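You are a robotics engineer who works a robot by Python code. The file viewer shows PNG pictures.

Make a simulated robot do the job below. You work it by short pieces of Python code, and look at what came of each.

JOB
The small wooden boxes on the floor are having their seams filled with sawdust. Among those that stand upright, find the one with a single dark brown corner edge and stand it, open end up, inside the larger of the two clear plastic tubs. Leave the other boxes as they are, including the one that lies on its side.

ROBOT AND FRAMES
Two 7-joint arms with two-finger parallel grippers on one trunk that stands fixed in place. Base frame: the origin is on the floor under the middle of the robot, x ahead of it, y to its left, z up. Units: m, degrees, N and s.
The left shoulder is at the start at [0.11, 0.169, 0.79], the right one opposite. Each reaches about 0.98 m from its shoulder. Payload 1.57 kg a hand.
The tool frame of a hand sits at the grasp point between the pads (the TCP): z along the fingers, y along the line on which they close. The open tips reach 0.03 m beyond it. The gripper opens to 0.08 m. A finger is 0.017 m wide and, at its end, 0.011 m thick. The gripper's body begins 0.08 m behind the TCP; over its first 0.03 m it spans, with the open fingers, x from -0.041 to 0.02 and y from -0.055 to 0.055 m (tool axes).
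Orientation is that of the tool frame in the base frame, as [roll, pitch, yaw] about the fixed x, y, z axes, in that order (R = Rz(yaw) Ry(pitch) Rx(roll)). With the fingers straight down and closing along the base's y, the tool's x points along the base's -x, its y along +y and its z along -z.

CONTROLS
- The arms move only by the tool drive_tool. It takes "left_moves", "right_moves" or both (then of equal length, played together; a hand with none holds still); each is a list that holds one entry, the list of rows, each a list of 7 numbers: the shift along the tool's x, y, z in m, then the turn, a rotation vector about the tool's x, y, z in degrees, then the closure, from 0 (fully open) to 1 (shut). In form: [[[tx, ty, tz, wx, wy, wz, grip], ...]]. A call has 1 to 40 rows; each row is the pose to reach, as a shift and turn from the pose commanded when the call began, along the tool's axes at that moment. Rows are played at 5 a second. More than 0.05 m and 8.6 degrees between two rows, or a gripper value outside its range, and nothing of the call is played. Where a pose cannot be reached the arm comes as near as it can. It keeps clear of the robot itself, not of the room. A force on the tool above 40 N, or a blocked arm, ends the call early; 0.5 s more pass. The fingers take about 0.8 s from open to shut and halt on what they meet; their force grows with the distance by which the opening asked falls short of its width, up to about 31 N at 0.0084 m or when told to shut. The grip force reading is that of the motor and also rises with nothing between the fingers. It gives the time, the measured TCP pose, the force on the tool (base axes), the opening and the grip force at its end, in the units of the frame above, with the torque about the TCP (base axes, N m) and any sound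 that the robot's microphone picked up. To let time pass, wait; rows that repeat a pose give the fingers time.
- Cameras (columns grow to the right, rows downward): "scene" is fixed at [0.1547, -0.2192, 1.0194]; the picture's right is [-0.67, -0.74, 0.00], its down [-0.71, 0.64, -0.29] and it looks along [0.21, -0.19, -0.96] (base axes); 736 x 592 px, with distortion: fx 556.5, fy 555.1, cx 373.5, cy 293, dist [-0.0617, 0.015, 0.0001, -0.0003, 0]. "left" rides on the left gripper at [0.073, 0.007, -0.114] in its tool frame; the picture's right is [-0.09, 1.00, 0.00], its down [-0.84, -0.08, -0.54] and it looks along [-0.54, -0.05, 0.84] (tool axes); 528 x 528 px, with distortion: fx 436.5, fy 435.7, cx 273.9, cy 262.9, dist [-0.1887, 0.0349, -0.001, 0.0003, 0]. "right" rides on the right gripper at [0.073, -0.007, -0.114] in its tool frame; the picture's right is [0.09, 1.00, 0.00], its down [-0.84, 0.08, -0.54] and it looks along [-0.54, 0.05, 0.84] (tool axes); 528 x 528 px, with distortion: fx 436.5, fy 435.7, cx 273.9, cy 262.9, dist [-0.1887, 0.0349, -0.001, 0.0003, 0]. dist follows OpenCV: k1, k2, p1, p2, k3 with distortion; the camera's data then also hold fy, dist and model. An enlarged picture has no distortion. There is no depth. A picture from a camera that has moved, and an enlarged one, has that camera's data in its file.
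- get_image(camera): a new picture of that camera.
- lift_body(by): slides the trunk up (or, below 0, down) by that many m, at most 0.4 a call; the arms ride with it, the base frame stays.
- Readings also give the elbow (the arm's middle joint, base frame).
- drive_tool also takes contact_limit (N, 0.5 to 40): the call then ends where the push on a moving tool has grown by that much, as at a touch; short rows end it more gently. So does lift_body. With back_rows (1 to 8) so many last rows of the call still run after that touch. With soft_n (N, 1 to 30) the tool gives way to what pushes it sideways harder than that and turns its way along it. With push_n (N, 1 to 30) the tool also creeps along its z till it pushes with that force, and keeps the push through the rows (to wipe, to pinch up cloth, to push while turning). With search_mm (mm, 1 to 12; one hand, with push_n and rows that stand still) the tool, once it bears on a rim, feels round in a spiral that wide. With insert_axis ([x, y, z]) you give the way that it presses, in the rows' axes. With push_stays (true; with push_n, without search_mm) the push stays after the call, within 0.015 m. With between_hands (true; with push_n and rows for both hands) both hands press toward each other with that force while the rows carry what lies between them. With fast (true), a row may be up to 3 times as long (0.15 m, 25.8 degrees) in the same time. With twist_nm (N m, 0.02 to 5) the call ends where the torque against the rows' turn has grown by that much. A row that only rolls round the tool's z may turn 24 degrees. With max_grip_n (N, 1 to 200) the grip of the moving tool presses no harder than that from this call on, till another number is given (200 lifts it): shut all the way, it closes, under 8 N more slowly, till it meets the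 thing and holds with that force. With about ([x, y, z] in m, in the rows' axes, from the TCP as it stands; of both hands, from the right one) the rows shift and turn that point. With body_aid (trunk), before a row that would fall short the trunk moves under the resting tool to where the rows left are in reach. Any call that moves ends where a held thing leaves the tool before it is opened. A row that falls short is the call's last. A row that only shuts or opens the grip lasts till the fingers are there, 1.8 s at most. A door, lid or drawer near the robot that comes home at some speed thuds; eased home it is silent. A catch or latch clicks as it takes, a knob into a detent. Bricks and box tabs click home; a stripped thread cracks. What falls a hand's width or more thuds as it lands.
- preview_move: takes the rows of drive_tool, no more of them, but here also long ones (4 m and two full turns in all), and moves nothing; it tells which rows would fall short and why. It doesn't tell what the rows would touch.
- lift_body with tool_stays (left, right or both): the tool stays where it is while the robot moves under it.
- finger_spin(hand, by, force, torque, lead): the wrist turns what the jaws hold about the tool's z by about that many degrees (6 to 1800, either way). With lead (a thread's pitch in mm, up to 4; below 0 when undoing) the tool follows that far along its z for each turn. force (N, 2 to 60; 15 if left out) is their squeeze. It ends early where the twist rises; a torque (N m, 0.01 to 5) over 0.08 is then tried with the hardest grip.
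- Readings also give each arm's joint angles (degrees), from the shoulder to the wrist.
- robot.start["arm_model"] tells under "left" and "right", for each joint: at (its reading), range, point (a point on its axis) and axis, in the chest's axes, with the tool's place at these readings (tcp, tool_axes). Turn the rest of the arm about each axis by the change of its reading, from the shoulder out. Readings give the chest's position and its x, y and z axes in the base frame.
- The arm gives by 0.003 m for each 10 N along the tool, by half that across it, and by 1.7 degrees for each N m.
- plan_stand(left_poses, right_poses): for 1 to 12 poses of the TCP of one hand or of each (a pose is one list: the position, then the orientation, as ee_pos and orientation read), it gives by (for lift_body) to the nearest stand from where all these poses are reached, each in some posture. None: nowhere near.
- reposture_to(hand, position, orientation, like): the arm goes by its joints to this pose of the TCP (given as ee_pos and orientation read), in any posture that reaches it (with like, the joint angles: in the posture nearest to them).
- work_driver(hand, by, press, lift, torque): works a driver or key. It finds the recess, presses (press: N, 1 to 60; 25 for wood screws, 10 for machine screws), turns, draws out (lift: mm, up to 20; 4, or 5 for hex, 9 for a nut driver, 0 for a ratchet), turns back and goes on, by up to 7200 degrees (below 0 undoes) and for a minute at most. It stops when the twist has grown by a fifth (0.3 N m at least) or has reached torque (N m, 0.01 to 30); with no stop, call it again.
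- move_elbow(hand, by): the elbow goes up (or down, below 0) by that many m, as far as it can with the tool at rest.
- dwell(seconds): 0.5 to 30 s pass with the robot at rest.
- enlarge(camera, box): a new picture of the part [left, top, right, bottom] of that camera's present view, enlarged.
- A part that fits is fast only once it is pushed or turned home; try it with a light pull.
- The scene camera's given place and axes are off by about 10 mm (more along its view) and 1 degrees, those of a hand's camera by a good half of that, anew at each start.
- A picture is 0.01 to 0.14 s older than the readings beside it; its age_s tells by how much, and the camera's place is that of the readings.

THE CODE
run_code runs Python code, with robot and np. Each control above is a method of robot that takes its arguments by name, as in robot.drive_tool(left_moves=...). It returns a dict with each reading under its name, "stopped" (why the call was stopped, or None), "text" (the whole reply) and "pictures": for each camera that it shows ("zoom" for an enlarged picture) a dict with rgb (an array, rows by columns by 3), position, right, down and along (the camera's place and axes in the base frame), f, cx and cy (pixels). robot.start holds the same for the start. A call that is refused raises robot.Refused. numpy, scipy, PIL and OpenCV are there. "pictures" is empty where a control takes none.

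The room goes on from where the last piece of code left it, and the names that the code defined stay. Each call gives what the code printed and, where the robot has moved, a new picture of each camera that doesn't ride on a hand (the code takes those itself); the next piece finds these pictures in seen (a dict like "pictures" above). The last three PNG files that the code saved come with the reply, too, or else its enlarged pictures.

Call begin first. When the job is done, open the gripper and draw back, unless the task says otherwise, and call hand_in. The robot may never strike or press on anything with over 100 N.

Request:
begin()

```text
The code runs in /workdir/runs/start0.
clock: 0.0
left_ee_pos: [0.5408, -0.0665, 0.2981]
left_orientation: [179.8, 0.0, 180.0]
left_wrist_force: [0.5, 0.1, -0.2]
left_ft_torque: [0.03, -0.02, 0.03]
left_finger_gap: 0.0799
left_grip_force: 0.1
left_joint angles: [7.6, 12.7, -34.8, 17.2, -56.9, -39.4, 15.1]
left_elbow: [0.3554, -0.0182, 0.519]
right_ee_pos: [0.4365, -0.5261, 0.2944]
right_orientation: [179.9, -0.1, 179.9]
right_wrist_force: [0.3, 0.2, 0.3]
right_ft_torque: [0.03, -0.02, -0.02]
right_finger_gap: 0.0802
right_grip_force: 0.1
right_joint angles: [13.1, 11.9, 34.8, 18.2, 59.9, -39.4, -31.5]
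right_elbow: [0.2707, -0.4254, 0.516]
trunk travel left (down, up): [-0.104, 0.786]
chest position: [0.0022, -0.0002, 0.7055]
chest axes: [[1.0, 0.0002, -0.0024], [-0.0002, 1.0, 0.0014], [0.0024, -0.0014, 1.0]]
at 0 s; pictures: scene
```

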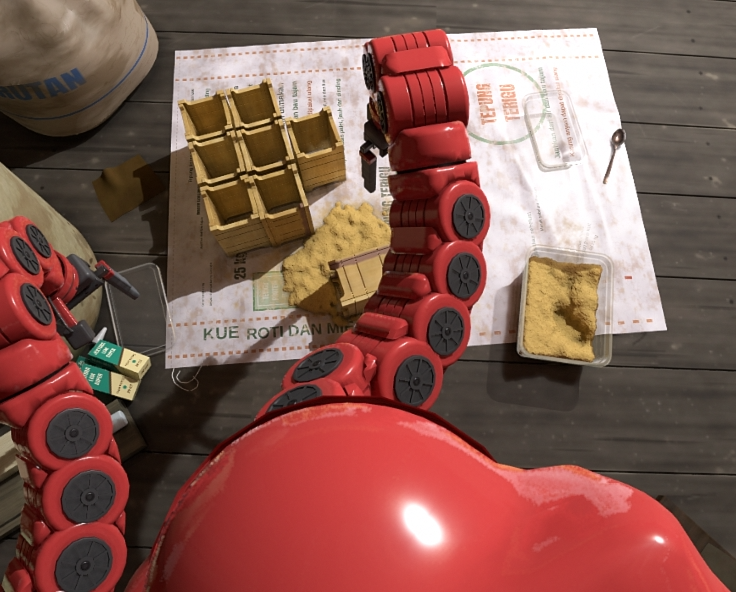

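```python
from PIL import Image
import json
print({k:v for k,v in robot.start.items() if k not in('pictures','text')})
def save(p,name):
    Image.fromarray(p['rgb']).save(name)
r=robot.enlarge(camera='scene',box=[160,60,380,280]); save(r['pictures']['zoom'],'z1.png')
for c in ['left','right']:
    r=robot.get_image(camera=c); p=r['pictures'][c]; save(p,c+'.png'); print({k:v for k,v in p.items() if k!='rgb'})
p=robot.start['pictures']['scene']; print({k:v for k,v in p.items() if k!='rgb'})
```

```text
{'stopped': None, 'clock': 0.0, 'left_ee_pos': [0.5408, -0.0665, 0.2981], 'left_orientation': [179.8, 0.0, 180.0], 'left_wrist_force': [0.5, 0.1, -0.2], 'left_ft_torque': [0.03, -0.02, 0.03], 'left_finger_gap': 0.0799, 'left_grip_force': 0.1, 'left_joint angles': [7.6, 12.7, -34.8, 17.2, -56.9, -39.4, 15.1], 'left_elbow': [0.3554, -0.0182, 0.519], 'right_ee_pos': [0.4365, -0.5261, 0.2944], 'right_orientation': [179.9, -0.1, 179.9], 'right_wrist_force': [0.3, 0.2, 0.3], 'right_ft_torque': [0.03, -0.02, -0.02], 'right_finger_gap': 0.0802, 'right_grip_force': 0.1, 'right_joint angles': [13.1, 11.9, 34.8, 18.2, 59.9, -39.4, -31.5], 'right_elbow': [0.2707, -0.4254, 0.516], 'trunk travel left (down, up)': [-0.104, 0.786], 'chest position': [0.0022, -0.0002, 0.7055], 'chest axes': [[1.0, 0.0002, -0.0024], [-0.0002, 1.0, 0.0014], [0.0024, -0.0014, 1.0]], 'arm_model': {'left': {'at': [7.64, 12.65, -34.77, 17.16, -56.95, -39.36, 15.15], 'range': [[-141.0, 141.0], [-24.0, 37.0], [-36.0, 36.0], [-17.0, 37.0], [-164.0, 164.0], [-39.0, 39.0], [-172.0, 172.0]], 'point': [[0.1081, 0.1705, 0.0856], [0.1455, 0.1751, -0.1076], [0.214, 0.1511, -0.1901], [0.354, -0.0154, -0.1854], [0.4029, -0.0287, -0.1581], [0.5392, -0.0656, -0.1876], [0.5395, -0.0657, -0.2476]], 'axis': [[-0.0024, 0.0014, 1.0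], [0.3987, -2.9734, 0.0051], [1.5602, 0.2113, 1.2334], [-2.1053, -1.6884, 2.9525], [-0.8497, 0.2295, -0.4746], [-0.7834, -2.8959, 0.002], [-0.0041, 0.0018, 1.0]], 'slides': [False, False, False, False, False, False, False], 'tcp': [0.5401, -0.066, -0.4026], 'tool_axes': [[-1.0, -0.0002, -0.0041], [-0.0002, 1.0, -0.0018], [0.0041, -0.0018, -1.0]]}, 'right': {'at': [13.07, 11.86, 34.83, 18.18, 59.89, -39.36, -31.5], 'range': [[-141.0, 141.0], [-24.0, 37.0], [-36.0, 36.0], [-17.0, 37.0], [-164.0, 164.0], [-39.0, 39.0], [-172.0, 172.0]], 'point': [[0.1081, -0.1683, 0.0861], [0.1427, -0.1765, -0.1079], [0.1948, -0.2224, -0.193], [0.2703, -0.4248, -0.1892], [0.3136, -0.4513, -0.162], [0.434, -0.525, -0.1915], [0.4342, -0.5252, -0.2515]], 'axis': [[0.0024, -0.0014, -1.0], [-0.6787, -2.9222, 0.0024], [-1.5818, 0.3664, -1.1677], [-2.4471, -0.8561, 3.0461], [0.7509, -0.4599, 0.4739], [-1.5665, -2.5585, -0.001], [0.0035, -0.0017, -1.0]], 'slides': [False, False, False, False, False, False, False], 'tcp': [0.4348, -0.5254, -0.4065], 'tool_axes': [[-1.0, -0.0003, -0.0035], [-0.0003, 1.0, -0.0017], [0.0035, -0.0017, -1.0]]}}}
{'position': array([ 0.47  , -0.0601,  0.414 ]), 'right': array([0.0925, 0.9957, 0.0017]), 'down': array([ 0.8368, -0.0786,  0.5419]), 'along': array([ 0.5397, -0.0487, -0.8405]), 'f': 436.5, 'cx': 273.9, 'cy': 262.9, 'fy': 435.7, 'dist': array([-0.1887,  0.0349, -0.001 ,  0.0003,  0.    ]), 'model': 'radial', 'age_s': 0.048}
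{'position': array([ 0.3626, -0.534 ,  0.4096]), 'right': array([-0.0935,  0.9956,  0.001 ]), 'down': array([0.8366, 0.0781, 0.5423]), 'along': array([ 0.5398,  0.0515, -0.8402]), 'f': 436.5, 'cx': 273.9, 'cy': 262.9, 'fy': 435.7, 'dist': array([-0.1887,  0.0349, -0.001 ,  0.0003,  0.    ]), 'model': 'radial', 'age_s': 0.038}
{'position': array([ 0.1547, -0.2192,  1.0194]), 'right': array([-0.6734, -0.7393,  0.    ]), 'down': array([-0.7077,  0.6446, -0.2893]), 'along': array([ 0.2139, -0.1948, -0.9572]), 'f': 556.5, 'cx': 373.5, 'cy': 293.0, 'fy': 555.1, 'dist': array([-0.0617,  0.015 ,  0.0001, -0.0003,  0.    ]), 'model': 'radial', 'age_s': 0.076}
at 0 s; pictures: z1.png, left.png, right.png
```

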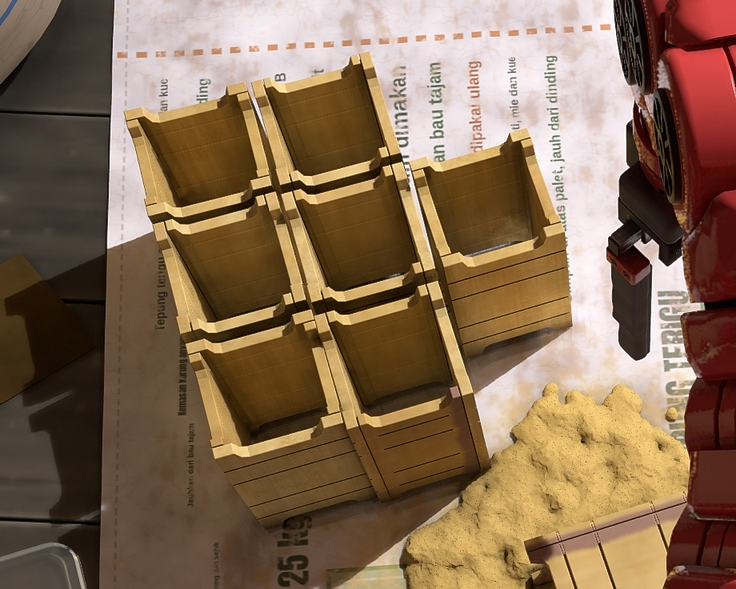

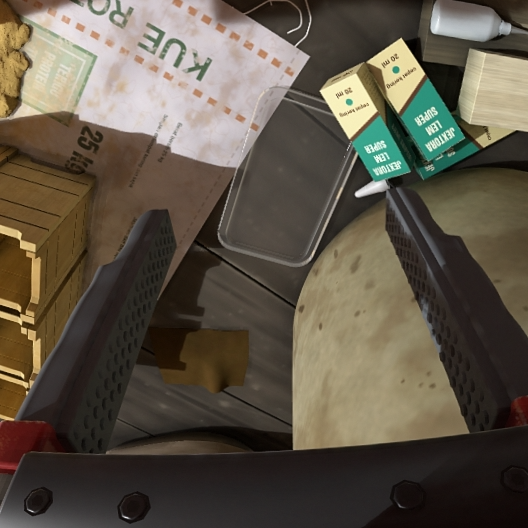

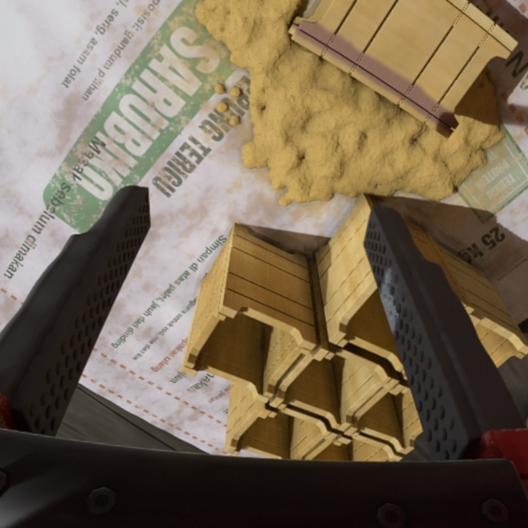

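```python
r=robot.enlarge(camera='scene',box=[230,150,350,270]); save(r['pictures']['zoom'],'z1.png')
r=robot.enlarge(camera='scene',box=[480,220,650,390]); save(r['pictures']['zoom'],'z2.png')
r=robot.enlarge(camera='scene',box=[490,60,650,220]); save(r['pictures']['zoom'],'z3.png')
print({k:v for k,v in r['pictures']['zoom'].items() if k!='rgb'})
```

```text
{'position': array([ 0.1547, -0.2192,  1.0194]), 'right': array([-0.6734, -0.7393,  0.    ]), 'down': array([-0.7077,  0.6446, -0.2893]), 'along': array([ 0.2139, -0.1948, -0.9572]), 'f': 1972.6, 'cx': -342.1, 'cy': 849.2, 'age_s': 0.076}
at 0 s; pictures: z1.png, z2.png, z3.png
```

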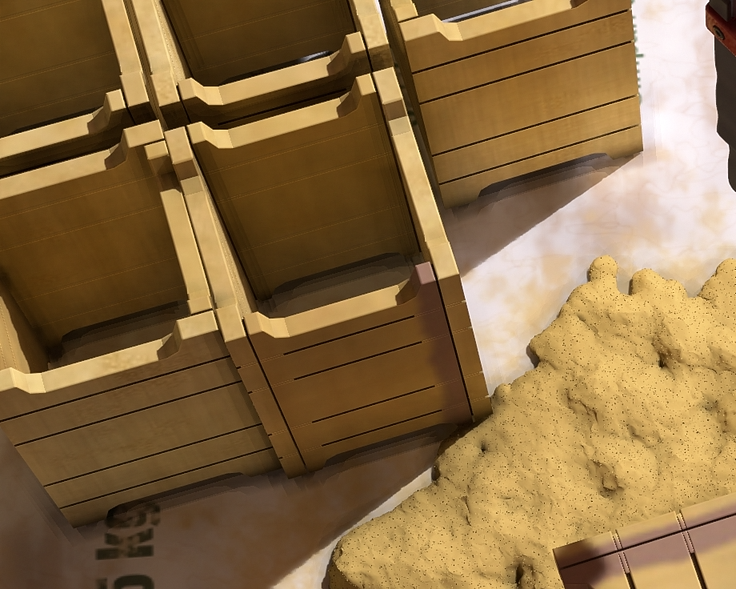

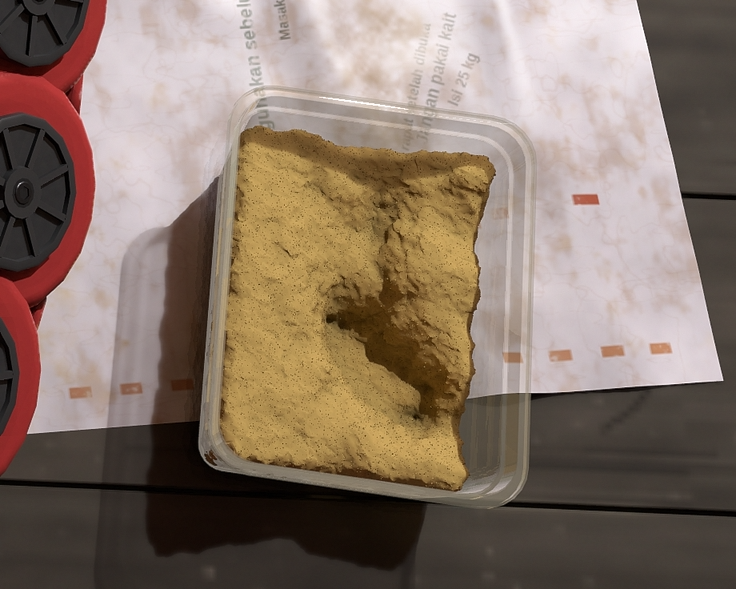

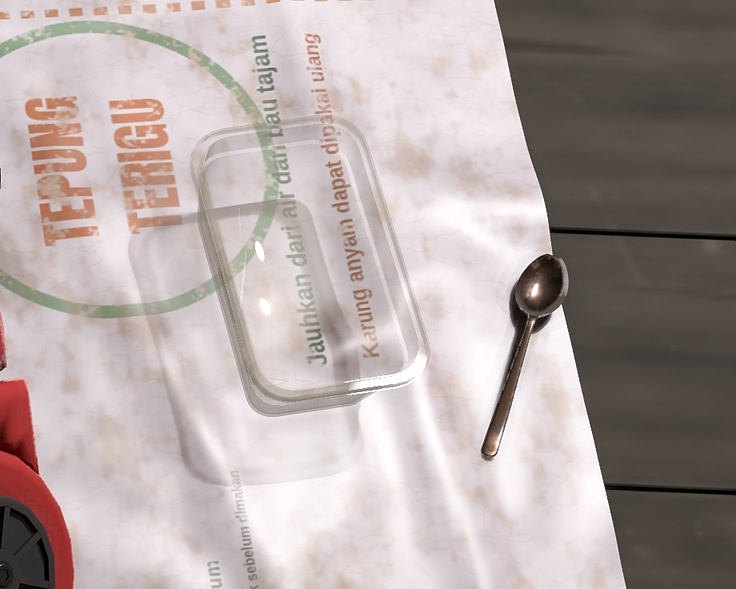

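```python
import cv2
from scipy.spatial.transform import Rotation as Rot
def ray(p,u,v):
    if 'dist' in p and p['dist'] is not None:
        K=np.array([[p['f'],0,p['cx']],[0,p.get('fy',p['f']),p['cy']],[0,0,1.]])
        x,y=cv2.undistortPointsIter(np.array([[[u,v]]],float),K,np.array(p['dist'],float),None,None,(cv2.TERM_CRITERIA_COUNT|cv2.TERM_CRITERIA_EPS,100,1e-10))[0,0]
    else:
        x=(u-p['cx'])/p['f']; y=(v-p['cy'])/p['f']
    d=x*np.array(p['right'])+y*np.array(p['down'])+np.array(p['along'])
    return np.array(p['position']),d/np.linalg.norm(d)
def onz(p,u,v,z=0):
    o,d=ray(p,u,v); return o+d*(z-o[2])/d[2]
def proj(p,P):
    P=np.atleast_2d(np.array(P,float))-np.array(p['position'])
    x=P@np.array(p['right']);y=P@np.array(p['down']);z=P@np.array(p['along'])
    x=x/z;y=y/z
    if 'dist' in p and p['dist'] is not None:
        k1,k2,p1,p2,k3=p['dist'];r2=x*x+y*y;k=1+k1*r2+k2*r2**2+k3*r2**3
        x,y=x*k+2*p1*x*y+p2*(r2+2*x*x),y*k+p1*(r2+2*y*y)+2*p2*x*y
    return np.c_[x*p['f']+p['cx'],y*p.get('fy',p['f'])+p['cy']]
def tri(obs):
    A=np.zeros((3,3));b=np.zeros(3);R=[]
    for p,u,v in obs:
        o,d=ray(p,u,v);M=np.eye(3)-np.outer(d,d);A+=M;b+=M@o;R.append((o,M))
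    X=np.linalg.solve(A,b)
    return X,[float(np.linalg.norm(M@(X-o))) for o,M in R]
np.set_printoptions(precision=4,suppress=True)
S0=robot.start['pictures']['scene']
L0=robot.get_image(camera='left')['pictures']['left'];R0=robot.get_image(camera='right')['pictures']['right']
for n,(u,v) in dict(boxbl=(276,246),boxbr=(313,235),tub=(560,310),small=(552,130),lid=(135,305),lying=(360,280)).items(): print(n,onz(S0,u,v,0))
for z in (0.08,0.1,0.12,0.14):
    print(z,[onz(S0,u,v,z) for u,v in [(247,176),(291,165),(306,206),(261,218)]])
    print('   tub',[onz(S0,u,v,z) for u,v in [(526,243),(616,255),(612,368),(516,357)]])
r=robot.enlarge(camera='scene',box=[70,230,220,400]); save(r['pictures']['zoom'],'z1.png')
r=robot.enlarge(camera='right',box=[160,170,528,480]); save(r['pictures']['zoom'],'z2.png')
r=robot.enlarge(camera='left',box=[0,100,260,440]); save(r['pictures']['zoom'],'z3.png')
```

```text
boxbl [ 0.5834 -0.35    0.    ]
boxbr [ 0.552  -0.4191  0.    ]
tub [ 0.1175 -0.6671  0.    ]
small [ 0.3953 -0.952   0.    ]
lid [ 0.6733 -0.0716  0.    ]
lying [ 0.4194 -0.4251  0.    ]
0.08 [array([ 0.6977, -0.3895,  0.08  ]), array([ 0.6592, -0.4662,  0.08  ]), array([ 0.574 , -0.4316,  0.08  ]), array([ 0.6116, -0.3545,  0.08  ])]
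   tub [array([ 0.248 , -0.6802,  0.08  ]), array([ 0.1205, -0.7861,  0.08  ]), array([-0.0104, -0.6221,  0.08  ]), array([ 0.1154, -0.5135,  0.08  ])]
0.1 [array([ 0.6862, -0.3859,  0.1   ]), array([ 0.6485, -0.4609,  0.1   ]), array([ 0.5651, -0.4271,  0.1   ]), array([ 0.6019, -0.3516,  0.1   ])]
   tub [array([ 0.246 , -0.6704,  0.1   ]), array([ 0.1213, -0.7741,  0.1   ]), array([-0.0069, -0.6135,  0.1   ]), array([ 0.1163, -0.5072,  0.1   ])]
0.12 [array([ 0.6746, -0.3823,  0.12  ]), array([ 0.6378, -0.4557,  0.12  ]), array([ 0.5561, -0.4226,  0.12  ]), array([ 0.5921, -0.3488,  0.12  ])]
   tub [array([ 0.244 , -0.6606,  0.12  ]), array([ 0.122, -0.762,  0.12 ]), array([-0.0033, -0.6049,  0.12  ]), array([ 0.1171, -0.501 ,  0.12  ])]
0.14 [array([ 0.6631, -0.3787,  0.14  ]), array([ 0.627 , -0.4504,  0.14  ]), array([ 0.5472, -0.4181,  0.14  ]), array([ 0.5824, -0.3459,  0.14  ])]
   tub [array([ 0.242 , -0.6507,  0.14  ]), array([ 0.1227, -0.7499,  0.14  ]), array([ 0.0002, -0.5964,  0.14  ]), array([ 0.1179, -0.4947,  0.14  ])]
at 0 s; pictures: z1.png, z2.png, z3.png
```

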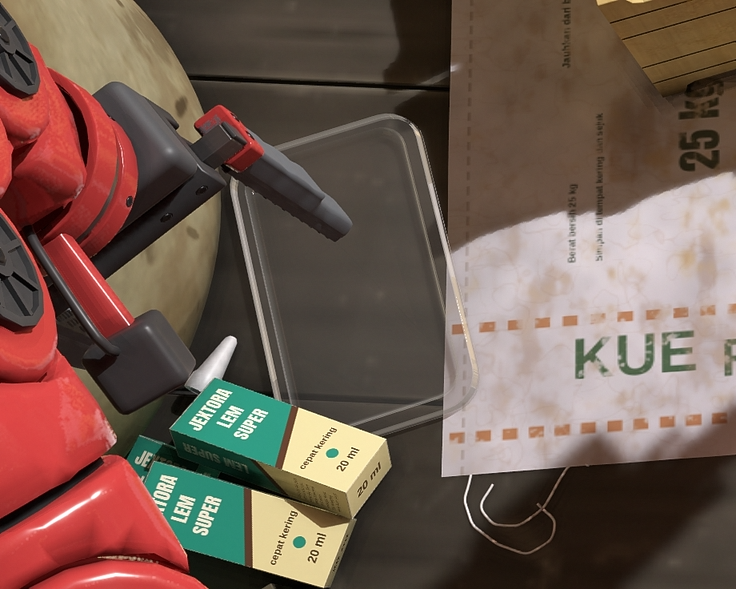

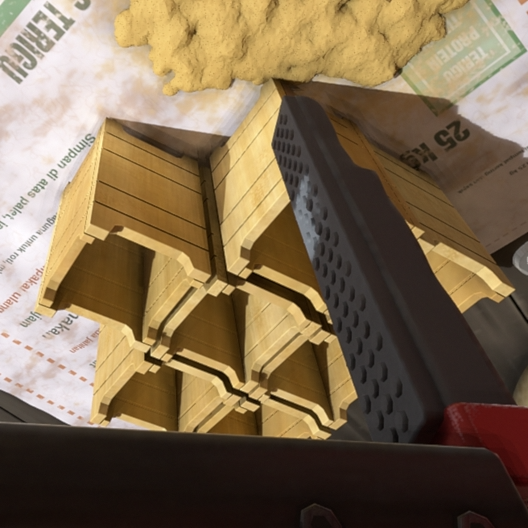

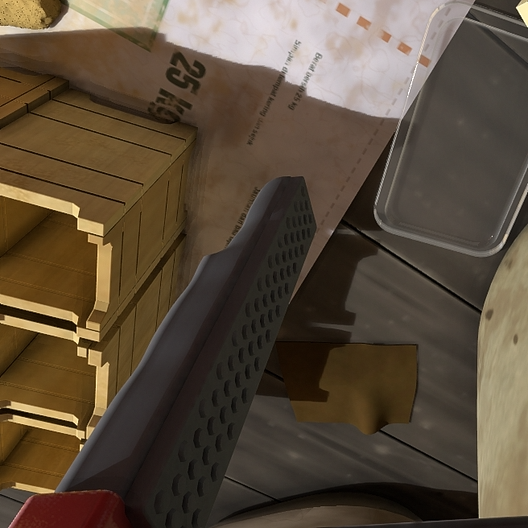

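```python
state=dict(robot.start)
def upd(r):
    global state
    for k,v in r.items():
        if k not in('pictures','text'): state[k]=v
    return r
def pose(h):
    return np.array(state[h+'_ee_pos']),Rot.from_euler('xyz',state[h+'_orientation'],degrees=True)
def down(yaw=0,tilt=0,side=0):
    # fingers down; yaw about base z (0: tool x = -x, y=+y); tilt about tool y, side about tool x
    return Rot.from_euler('z',yaw,degrees=True)*Rot.from_euler('xyz',[180,0,180],degrees=True)*Rot.from_euler('y',tilt,degrees=True)*Rot.from_euler('x',side,degrees=True)
G={'left':0.,'right':0.}
def rows_to(h,P,R=None,g=None,step=0.03,ang=6,hold=0):
    p0,R0=pose(h)
    if R is None:R=R0
    if g is None:g=G[h]
    d=R0.inv().apply(np.array(P)-p0); w=(R0.inv()*R).as_rotvec(degrees=True)
    n=int(max(1,np.ceil(np.linalg.norm(d)/step),np.ceil(np.linalg.norm(w)/ang)))
    rows=[list(map(float,np.r_[d*i/n,w*i/n,g])) for i in range(1,n+1)]
    return rows+[rows[-1]]*hold
def brief(h):
    return f"t={state['clock']} pos={state[h+'_ee_pos']} ori={state[h+'_orientation']} F={state[h+'_wrist_force']} T={state[h+'_ft_torque']} gap={state[h+'_finger_gap']} gf={state[h+'_grip_force']} q={state[h+'_joint angles']} elbow={state[h+'_elbow']} stopped={state['stopped']}"
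def move(h,P,R=None,g=None,step=0.03,ang=6,hold=0,**kw):
    rows=rows_to(h,P,R,g,step,ang,hold)
    assert len(rows)<=40,len(rows)
    r=upd(robot.drive_tool(**{h+'_moves':[rows]},**kw))
    if g is not None:G[h]=g
    print(brief(h))
    extra=[l for l in r['text'].split('\n') if not l.startswith(('left_','right_','clock','chest','trunk'))]
    if extra:print('   ',extra)
    return r
def prev(h,P,R=None,**kw):
    rows=rows_to(h,P,R,**kw)
    r=robot.preview_move(**{h+'_moves':[rows]}); print(r['text'])
    return r
def img(c,name=None):
    p=robot.get_image(camera=c)['pictures'][c]
    if name: save(p,name)
    return p
def zoom(c,box,name=None):
    p=robot.enlarge(camera=c,box=box)['pictures']['zoom']
    if name: save(p,name)
    return p
for t in (0,-15,15,30):
    print(t,down(0,t).as_matrix()[:,2],down(0,t).apply([-0.54,0.05,0.84]))
prev('right',[0.58,-0.40,0.32],down(0,0))
prev('right',[0.60,-0.40,0.32],down(0,20))
prev('right',[0.60,-0.40,0.32],down(-25,20))
prev('right',[0.12,-0.64,0.32],down(-90,0))
```

```text
0 [ 0.  0. -1.] [ 0.54  0.05 -0.84]
-15 [ 0.2588  0.     -0.9659] [ 0.739   0.05   -0.6716]
15 [-0.2588  0.     -0.9659] [ 0.3042  0.05   -0.9511]
30 [-0.5    0.    -0.866] [ 0.0477  0.05   -0.9975]
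every row is in reach
right hand would fall short: row 1, 2, 3, 7 (row 1: joint 3, 6 at its end (1 is at the shoulder); short by 0.01 m and 1.0 degrees; the last pose is in reach with the trunk moved by -0.1 m; with body_aid the robot looks for a place from which the rows are in reach)
right hand would fall short: row 1, 2, 3, 7 (row 1: joint 3, 6 at its end (1 is at the shoulder); short by 0.01 m and 2.0 degrees; no clear posture reaches the last pose from here; it does with the tool turned by [5.0, -14.0, -4.0] degrees about the base axes; with body_aid the robot looks for a place from which the rows are in reach)
right hand would fall short: row 3, 4, 5, 6, 7, 8, 9, 10, 11, 12, 13, 14, 15 (row 3: joint 3, 6 at its end (1 is at the shoulder); short by 0.012 m and 3.0 degrees; the last pose is in reach with the trunk moved by 0.05 m; with body_aid the robot looks for a place from which the rows are in reach)
at 0 s; pictures: scene
```

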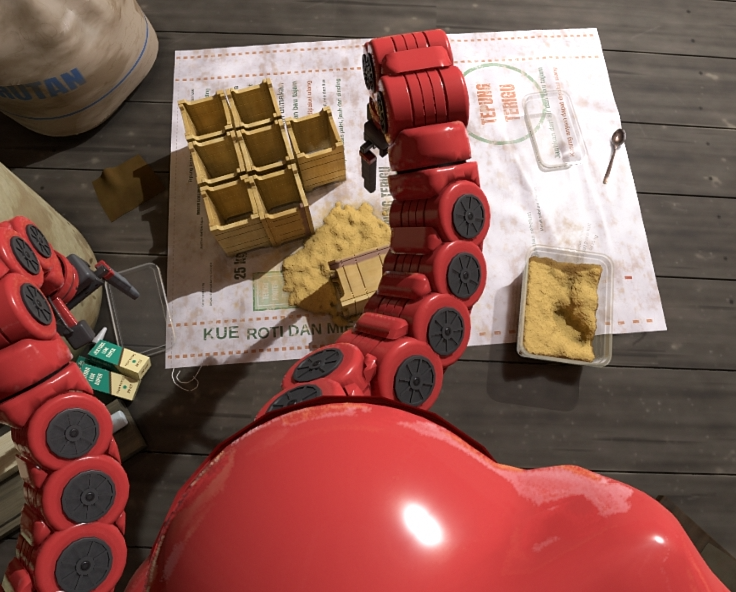

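```python
prev('right',[0.52,-0.37,0.30],down(-24,0))
r=move('right',[0.52,-0.37,0.30],down(-24,0))
R1=img('right','r1.png')
Z=zoom('right',[130,120,420,410],'z1.png')
```

```text
right hand would fall short: row 6 (row 6: joint 3, 6 at its end (1 is at the shoulder); short by 0.02 m and 3.0 degrees; the last pose is in reach with the trunk moved by 0.05 m; with body_aid the robot looks for a place from which the rows are in reach)
t=1.9 pos=[0.5161, -0.377, 0.2953] ori=[180.0, 0.3, 157.3] F=[0.5, 0.6, -0.4] T=[0.0, 0.0, -0.02] gap=0.0802 gf=0.0 q=[0.2, 10.1, 35.1, 22.1, 69.1, -39.7, 20.6] elbow=[0.3211, -0.368, 0.5112] stopped=None
    ['right hand out of reach, approached as far as the arm can: row 6 (row 6: joint 3, 6 at its end (1 is at the shoulder); short by 0.011 m and 1.0 degrees)', "right joints allow a turn about the tool's z of: [150.0, -190.0]"]
at 2 s; pictures: scene, r1.png, z1.png
```

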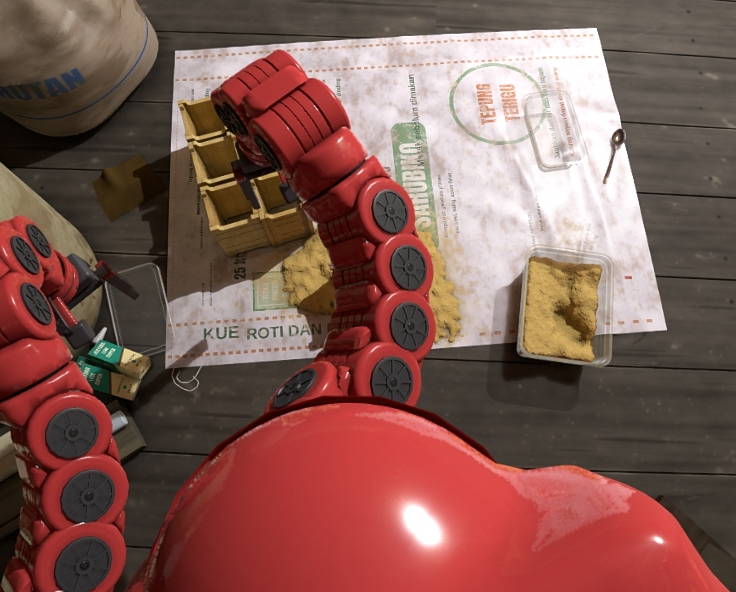

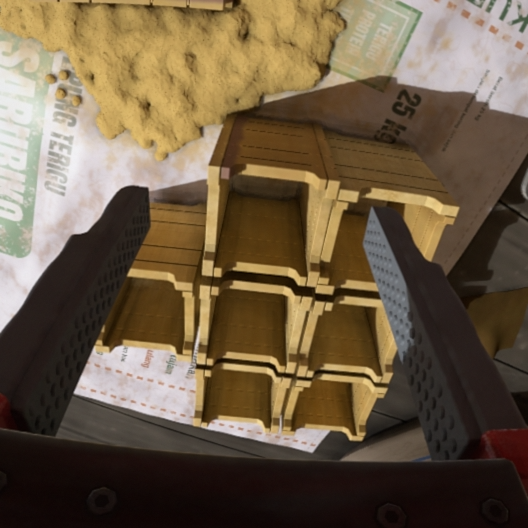

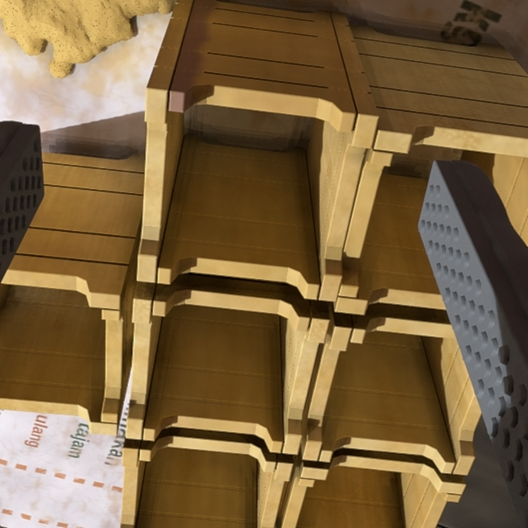

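```python
Z1=zoom('right',[195,100,355,290],'z1.png')
Z2=zoom('right',[180,270,420,450],'z2.png')
print(r['text'])
AM=robot.start['arm_model']
def fk(h,q,chest=None):
    m=AM[h]; T=np.eye(4); pts=[]
    for i in range(7):
        a=np.array(m['axis'][i]);p=np.array(m['point'][i])
        pts.append((T@np.r_[p,1])[:3])
        Rm=Rot.from_rotvec(a*np.radians(q[i]-m['at'][i])).as_matrix()
        Ti=np.eye(4);Ti[:3,:3]=Rm;Ti[:3,3]=p-Rm@p
        T=T@Ti
    P=(T@np.r_[m['tcp'],1])[:3]; Rr=T[:3,:3]@np.array(m['tool_axes']).T
    c=np.array(state['chest position']) if chest is None else np.array(chest)
    A=np.array(state['chest axes']).T
    return c+A@P,Rot.from_matrix(A@Rr),[c+A@x for x in pts]
P,Rr,pts=fk('right',state['right_joint angles']);print(P,Rr.as_euler('xyz',degrees=True),np.array(pts))
```

```text
clock: 1.9
left_ee_pos: [0.541, -0.0665, 0.2979]
left_orientation: [179.8, -0.1, 180.0]
left_wrist_force: [-0.1, -0.5, -0.6]
left_ft_torque: [-0.01, 0.02, 0.03]
left_finger_gap: 0.0799
left_grip_force: 0.1
left_joint angles: [7.7, 12.7, -34.7, 17.1, -56.8, -39.4, 15.3]
left_elbow: [0.3568, -0.0156, 0.5195]
right_ee_pos: [0.5161, -0.377, 0.2953]
right_orientation: [180.0, 0.3, 157.3]
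right_wrist_force: [0.5, 0.6, -0.4]
right_ft_torque: [0.0, 0.0, -0.02]
right_finger_gap: 0.0802
right_grip_force: 0.0
right_joint angles: [0.2, 10.1, 35.1, 22.1, 69.1, -39.7, 20.6]
right_elbow: [0.3211, -0.368, 0.5112]
right hand out of reach, approached as far as the arm can: row 6 (row 6: joint 3, 6 at its end (1 is at the shoulder); short by 0.011 m and 1.0 degrees)
right joints allow a turn about the tool's z of: [150.0, -190.0]
trunk travel left (down, up): [-0.104, 0.786]
chest position: [0.0023, -0.0, 0.7055]
chest axes: [[1.0, 0.0, -0.0025], [0.0, 1.0, 0.0011], [0.0025, -0.0011, 1.0]]
[ 0.5103 -0.3906  0.2879] [179.9843   0.6821 157.3368] [[ 0.1106 -0.1684  0.7911]
 [ 0.1456 -0.1686  0.597 ]
 [ 0.1983 -0.2016  0.5065]
 [ 0.3159 -0.3828  0.5004]
 [ 0.366  -0.3845  0.5288]
 [ 0.5078 -0.3896  0.5029]
 [ 0.5085 -0.39    0.4429]]
at 2 s; pictures: z1.png, z2.png
```

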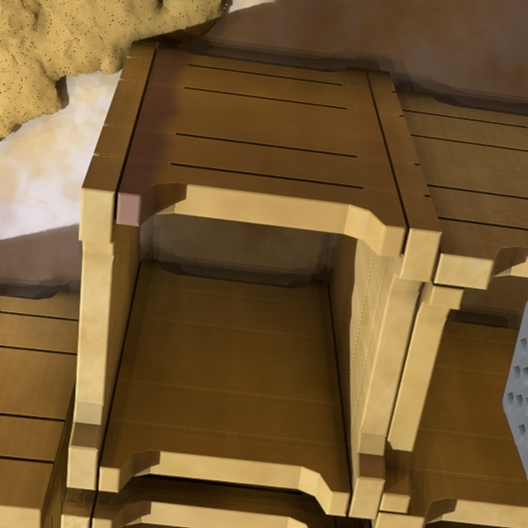

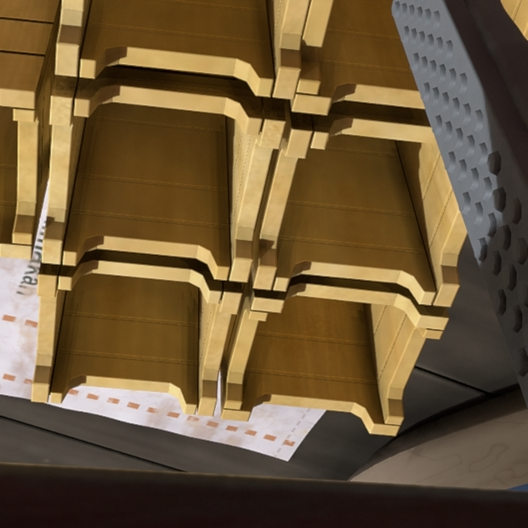

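```python
prev('right',[0.64,-0.42,0.29],down(-24,0))
prev('right',[0.64,-0.42,0.29],down(-24,10))
prev('right',[0.68,-0.44,0.27],down(-24,15))
prev('right',[0.64,-0.42,0.26],down(-24,20))
```

```text
every row is in reach
right hand would fall short: row 5 (row 5: the arm can't take that pose from this posture; short by 0.016 m and 1.0 degrees; no clear posture reaches the last pose from here; it does with the tool turned by [5.0, -14.0, -2.0] degrees about the base axes; with body_aid the robot looks for a place from which the rows are in reach)
right hand would fall short: row 4, 5, 6 (row 4: the arm can't take that pose from this posture; short by 0.006 m and 1.0 degrees; no clear posture reaches the last pose from here; it does with the tool turned by [-12.0, -27.0, 0.0] degrees about the base axes; with body_aid the robot looks for a place from which the rows are in reach)
right hand would fall short: row 4, 5 (row 4: the arm can't take that pose from this posture; short by 0.016 m and 2.0 degrees; no clear posture reaches the last pose from here; it does with the tool turned by [10.0, -27.0, -7.0] degrees about the base axes; with body_aid the robot looks for a place from which the rows are in reach)
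at 2 s; pictures: scene
```

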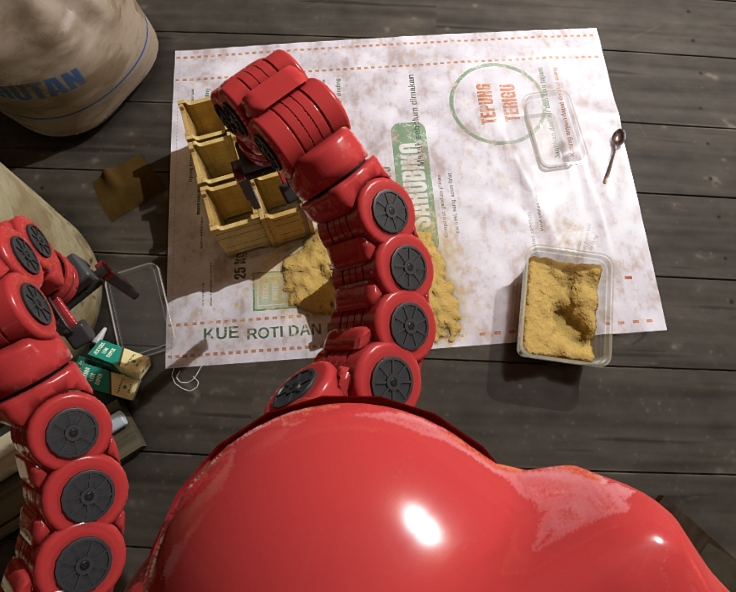

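```python
r=move('right',[0.64,-0.42,0.29],down(-24,0))
R2=img('right','r2.png')
Z3=zoom('right',[130,0,400,270],'z1.png')
Z4=zoom('right',[140,160,420,440],'z2.png')
```

```text
t=4.5 pos=[0.6395, -0.4204, 0.2921] ori=[179.5, 0.2, 156.2] F=[-0.3, 0.3, 0.1] T=[0.03, -0.02, -0.01] gap=0.0802 gf=0.2 q=[-2.6, 25.2, 19.2, 4.7, 9.5, -32.3, -9.8] elbow=[0.4751, -0.3129, 0.5689] stopped=None
    ["right joints allow a turn about the tool's z of: [180.0, -170.0]"]
at 5 s; pictures: scene, r2.png, z1.png, z2.png
```

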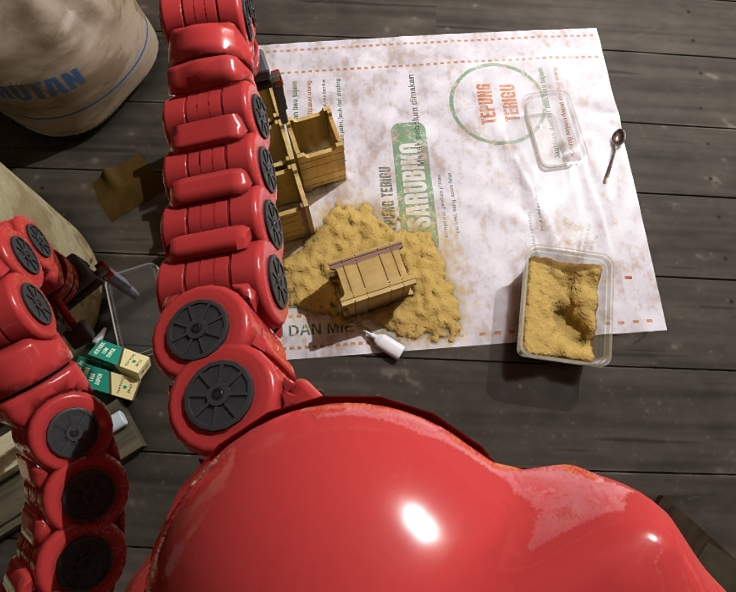

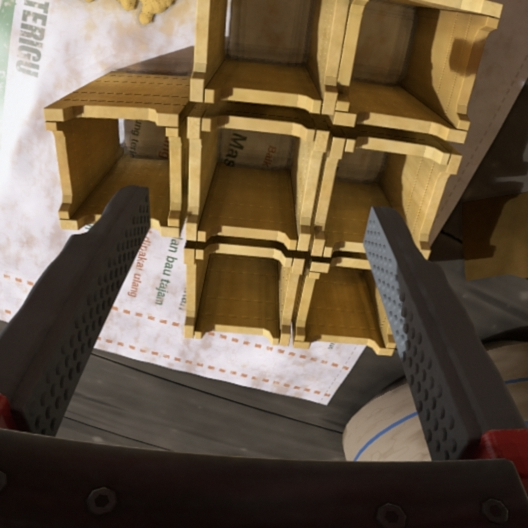

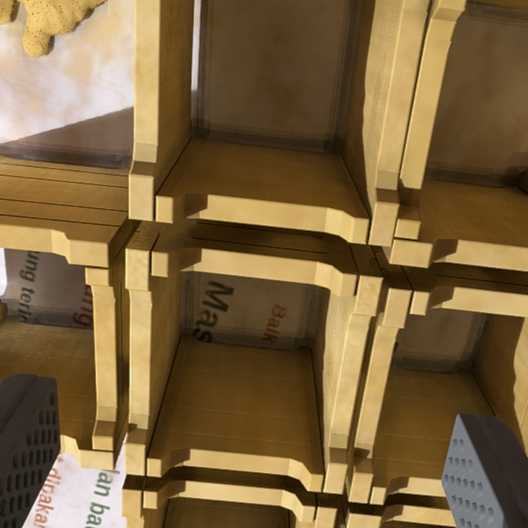

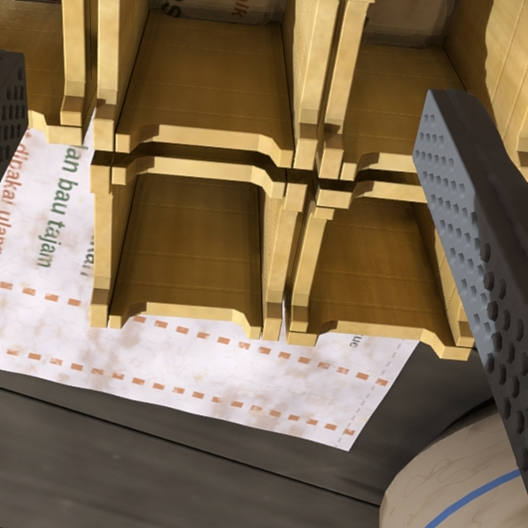

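```python
for a,b in [((68,487),(129,218)),((96,490),(154,221)),((351,513),(369,245)),((378,516),(392,248)),((70,446),(131,174))]:
    print(tri([(Z1,*a),(Z3,*b)]))
for z in (0.11,0.12,0.13):
    print(z,np.array([onz(Z1,*a,z) for a in [(82,187),(441,232),(378,516),(68,487),(114,190)]]))
print([onz(Z1,*a,0) for a in [(130,43),(388,73)]])
```

```text
(array([ 0.6067, -0.4622,  0.1412]), [0.0003388822005886252, 0.0003388822005886951])
(array([ 0.6102, -0.4551,  0.1409]), [0.0005260273612408837, 0.0005260273612407732])
(array([ 0.6414, -0.3895,  0.1377]), [0.0003944899029654057, 0.000394489902965453])
(array([ 0.6449, -0.3824,  0.1374]), [0.0004418814546008731, 0.0004418814546009466])
(array([ 0.5946, -0.4564,  0.1407]), [0.0006567310373132145, 0.0006567310373130522])
0.11 [[ 0.5364 -0.4343  0.11  ]
 [ 0.5772 -0.3458  0.11  ]
 [ 0.6649 -0.3856  0.11  ]
 [ 0.6255 -0.4751  0.11  ]
 [ 0.5397 -0.4264  0.11  ]]
0.12 [[ 0.5333 -0.4316  0.12  ]
 [ 0.5727 -0.3461  0.12  ]
 [ 0.6575 -0.3846  0.12  ]
 [ 0.6194 -0.4711  0.12  ]
 [ 0.5365 -0.424   0.12  ]]
0.13 [[ 0.5302 -0.429   0.13  ]
 [ 0.5683 -0.3464  0.13  ]
 [ 0.6502 -0.3835  0.13  ]
 [ 0.6134 -0.4671  0.13  ]
 [ 0.5333 -0.4217  0.13  ]]
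[array([ 0.5276, -0.4285,  0.    ]), array([ 0.5634, -0.3472,  0.    ])]
at 5 s; pictures: none, as the robot has not moved
```

```python
SH=np.array([0.11,-0.169])
def path_rows(h,wps,g=None,step=0.03,ang=6):
    p0,R0=pose(h); rows=[]; pp,Rp=p0,R0
    if g is None:g=G[h]
    for P,R in wps:
        P=np.array(P,float); w=(Rp.inv()*R).as_rotvec(degrees=True)
        n=int(max(1,np.ceil(np.linalg.norm(P-pp)/step),np.ceil(np.linalg.norm(w)/ang)))
        for i in range(1,n+1):
            Pi=pp+(P-pp)*i/n; Ri=Rp*Rot.from_rotvec(w*i/n,degrees=True)
            rows.append(list(map(float,np.r_[R0.inv().apply(Pi-p0),(R0.inv()*Ri).as_rotvec(degrees=True),g])))
        pp,Rp=P,R
    return rows
def run_rows(h,rows,**kw):
    r=upd(robot.drive_tool(**{h+'_moves':[rows]},**kw)); G[h]=rows[-1][6]
    print(brief(h))
    extra=[l for l in r['text'].split('\n') if not l.startswith(('left_','right_','clock','chest','trunk'))]
    if extra:print('   ',extra)
    return r
def pol(rad,a,z): return [SH[0]+rad*np.cos(np.radians(a)),SH[1]+rad*np.sin(np.radians(a)),z]
wps=[(pol(0.56,-45,0.29),down(-45)),(pol(0.54,-67,0.28),down(-67)),(pol(0.52,-89,0.27),down(-89))]
rows=path_rows('right',wps);print(len(rows))
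print(robot.preview_move(right_moves=[rows])['text'])
```

```text
22
every row is in reach
at 5 s; pictures: scene
```

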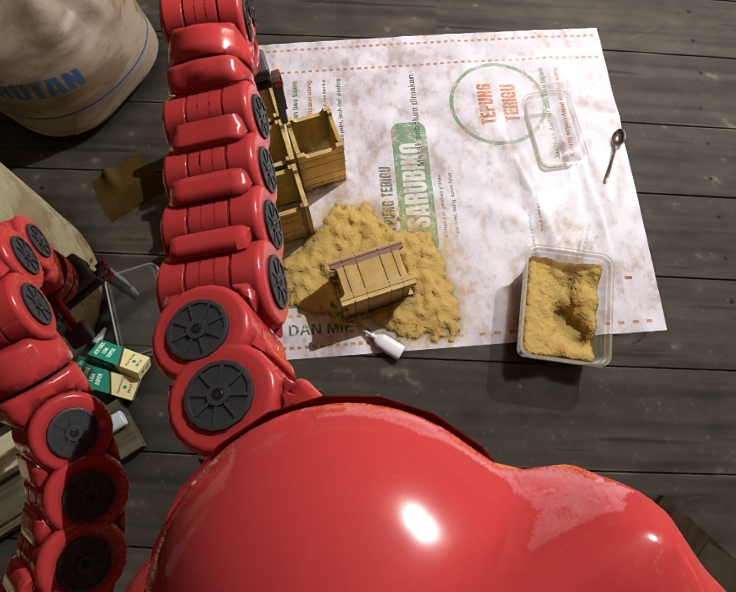

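```python
SREF=img('scene'); SZT=zoom('scene',[500,230,640,380]); 
wps=[(pol(0.56,-45,0.29),down(-45)),(pol(0.54,-67,0.28),down(-67))]
r=run_rows('right',path_rows('right',wps))
SREF2=img('scene'); SB0=zoom('scene',[160,60,380,280])
r=move('right',pol(0.50,-89,0.27),down(-89))
T1=img('right','t1.png')
```

```text
t=8.9 pos=[0.3189, -0.6667, 0.2829] ori=[-179.8, 0.4, 112.8] F=[0.0, -0.3, 0.7] T=[-0.01, 0.0, -0.01] gap=0.0802 gf=0.2 q=[15.5, 24.4, 34.0, 2.4, 15.5, -30.8, -14.6] elbow=[0.2923, -0.4743, 0.5723] stopped=None
    ["right joints allow a turn about the tool's z of: [180.0, -170.0]"]
t=11.5 pos=[0.1177, -0.6689, 0.2717] ori=[180.0, -0.1, 91.0] F=[-0.2, 0.4, 1.2] T=[-0.01, 0.05, -0.03] gap=0.0802 gf=0.2 q=[51.0, 12.9, 32.9, 15.3, 50.9, -37.8, 9.5] elbow=[0.0817, -0.481, 0.5035] stopped=None
    ["right joints allow a turn about the tool's z of: [160.0, -180.0]"]
at 12 s; pictures: scene, t1.png
```

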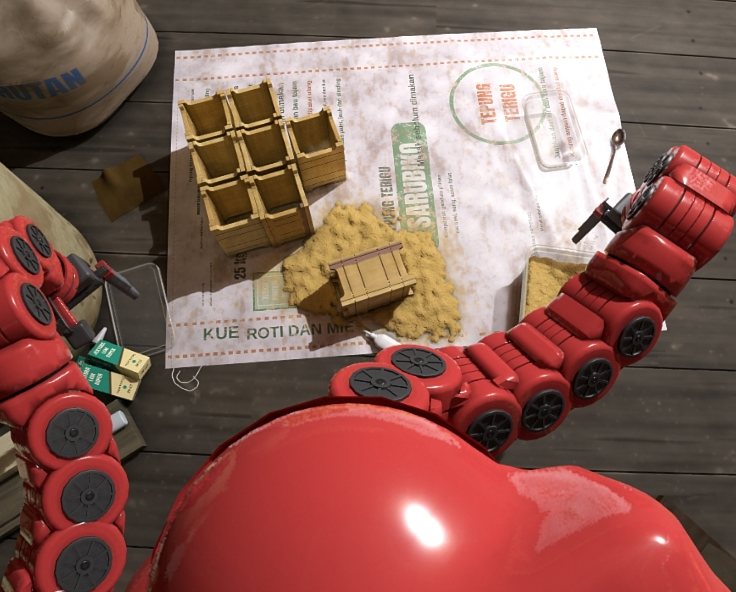

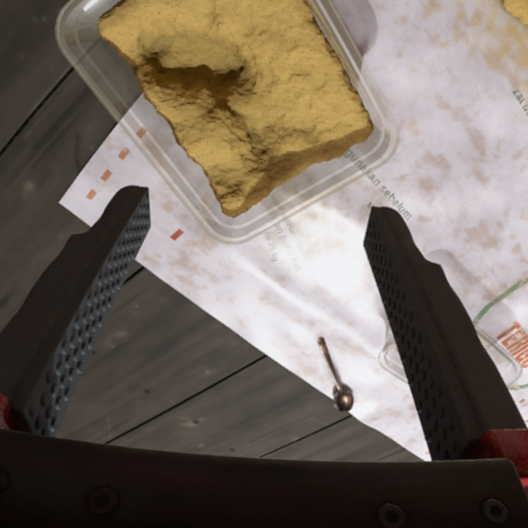

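```python
for P in ([0.12,-0.60,0.24],[0.12,-0.58,0.24],[0.08,-0.60,0.24],[0.16,-0.60,0.24]):
    prev('right',P,down(-89))
print(robot.plan_stand(right_poses=[[0.12,-0.58,0.24,180,0,91],[0.12,-0.62,0.16,180,0,91],[0.55,-0.39,0.11,180,0,156]]))
```

```text
every row is in reach
every row is in reach
every row is in reach
every row is in reach
{'stopped': None, 'text': 'by: 0.0', 'by': 0.0, 'pictures': {}}
at 12 s; pictures: scene
```

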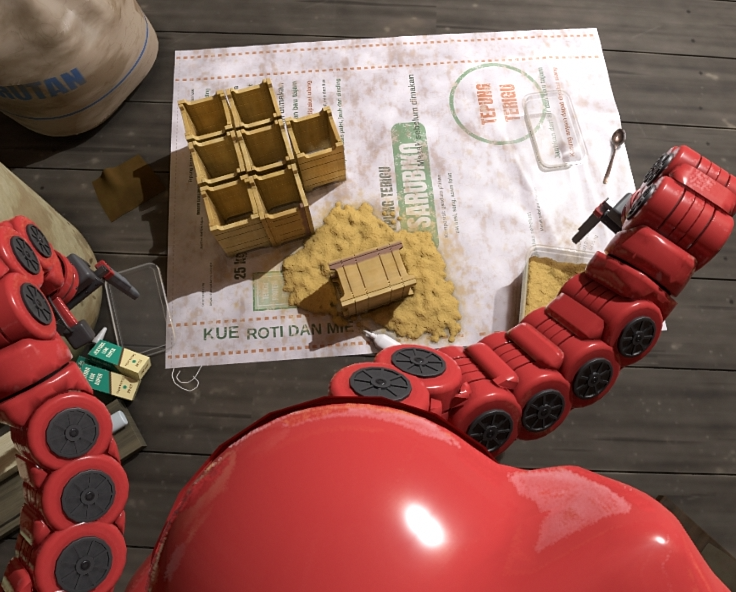

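```python
TV=[]
for i,P in enumerate(([0.12,-0.63,0.24],[0.085,-0.605,0.24],[0.115,-0.595,0.24],[0.145,-0.605,0.24])):
    move('right',P,down(-89),hold=1)
    TV.append((img('right'),zoom('right',[90,0,430,340])))
Image.fromarray(np.vstack([np.hstack([TV[0][0]['rgb'],TV[1][0]['rgb']]),np.hstack([TV[2][0]['rgb'],TV[3][0]['rgb']])])).save('tv.png')
save(TV[2][1],'z1.png')
```

```text
t=12.5 pos=[0.1217, -0.6318, 0.2367] ori=[-179.9, -0.1, 91.0] F=[0.2, 0.1, -0.5] T=[0.04, 0.0, 0.02] gap=0.0802 gf=0.0 q=[57.5, 9.2, 32.9, 19.7, 61.1, -37.5, 20.3] elbow=[0.0513, -0.4504, 0.4708] stopped=None
    ["right joints allow a turn about the tool's z of: [150.0, -190.0]"]
t=13.4 pos=[0.0843, -0.6046, 0.2405] ori=[179.9, 0.2, 91.0] F=[-0.6, 0.9, 0.6] T=[0.03, -0.02, 0.05] gap=0.0802 gf=0.0 q=[68.8, 7.9, 33.1, 23.0, 67.2, -38.0, 22.1] elbow=[0.0078, -0.4241, 0.4709] stopped=None
    ["right joints allow a turn about the tool's z of: [150.0, -190.0]"]
t=14.4 pos=[0.1151, -0.5927, 0.2424] ori=[179.9, 0.1, 91.0] F=[0.2, 0.2, -0.3] T=[0.02, 0.0, -0.01] gap=0.0802 gf=0.0 q=[68.7, 7.6, 32.1, 24.6, 67.8, -38.6, 28.7] elbow=[0.0178, -0.4261, 0.467] stopped=None
    ["right joints allow a turn about the tool's z of: [140.0, -200.0]"]
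t=15.2 pos=[0.146, -0.6064, 0.2392] ori=[-179.7, -0.3, 91.0] F=[-0.4, -0.8, -0.1] T=[-0.02, -0.01, 0.0] gap=0.0802 gf=0.1 q=[62.2, 8.4, 30.9, 23.1, 62.9, -38.9, 29.2] elbow=[0.0497, -0.4373, 0.4651] stopped=None
    ["right joints allow a turn about the tool's z of: [140.0, -200.0]"]
at 15 s; pictures: scene, tv.png, z1.png
```

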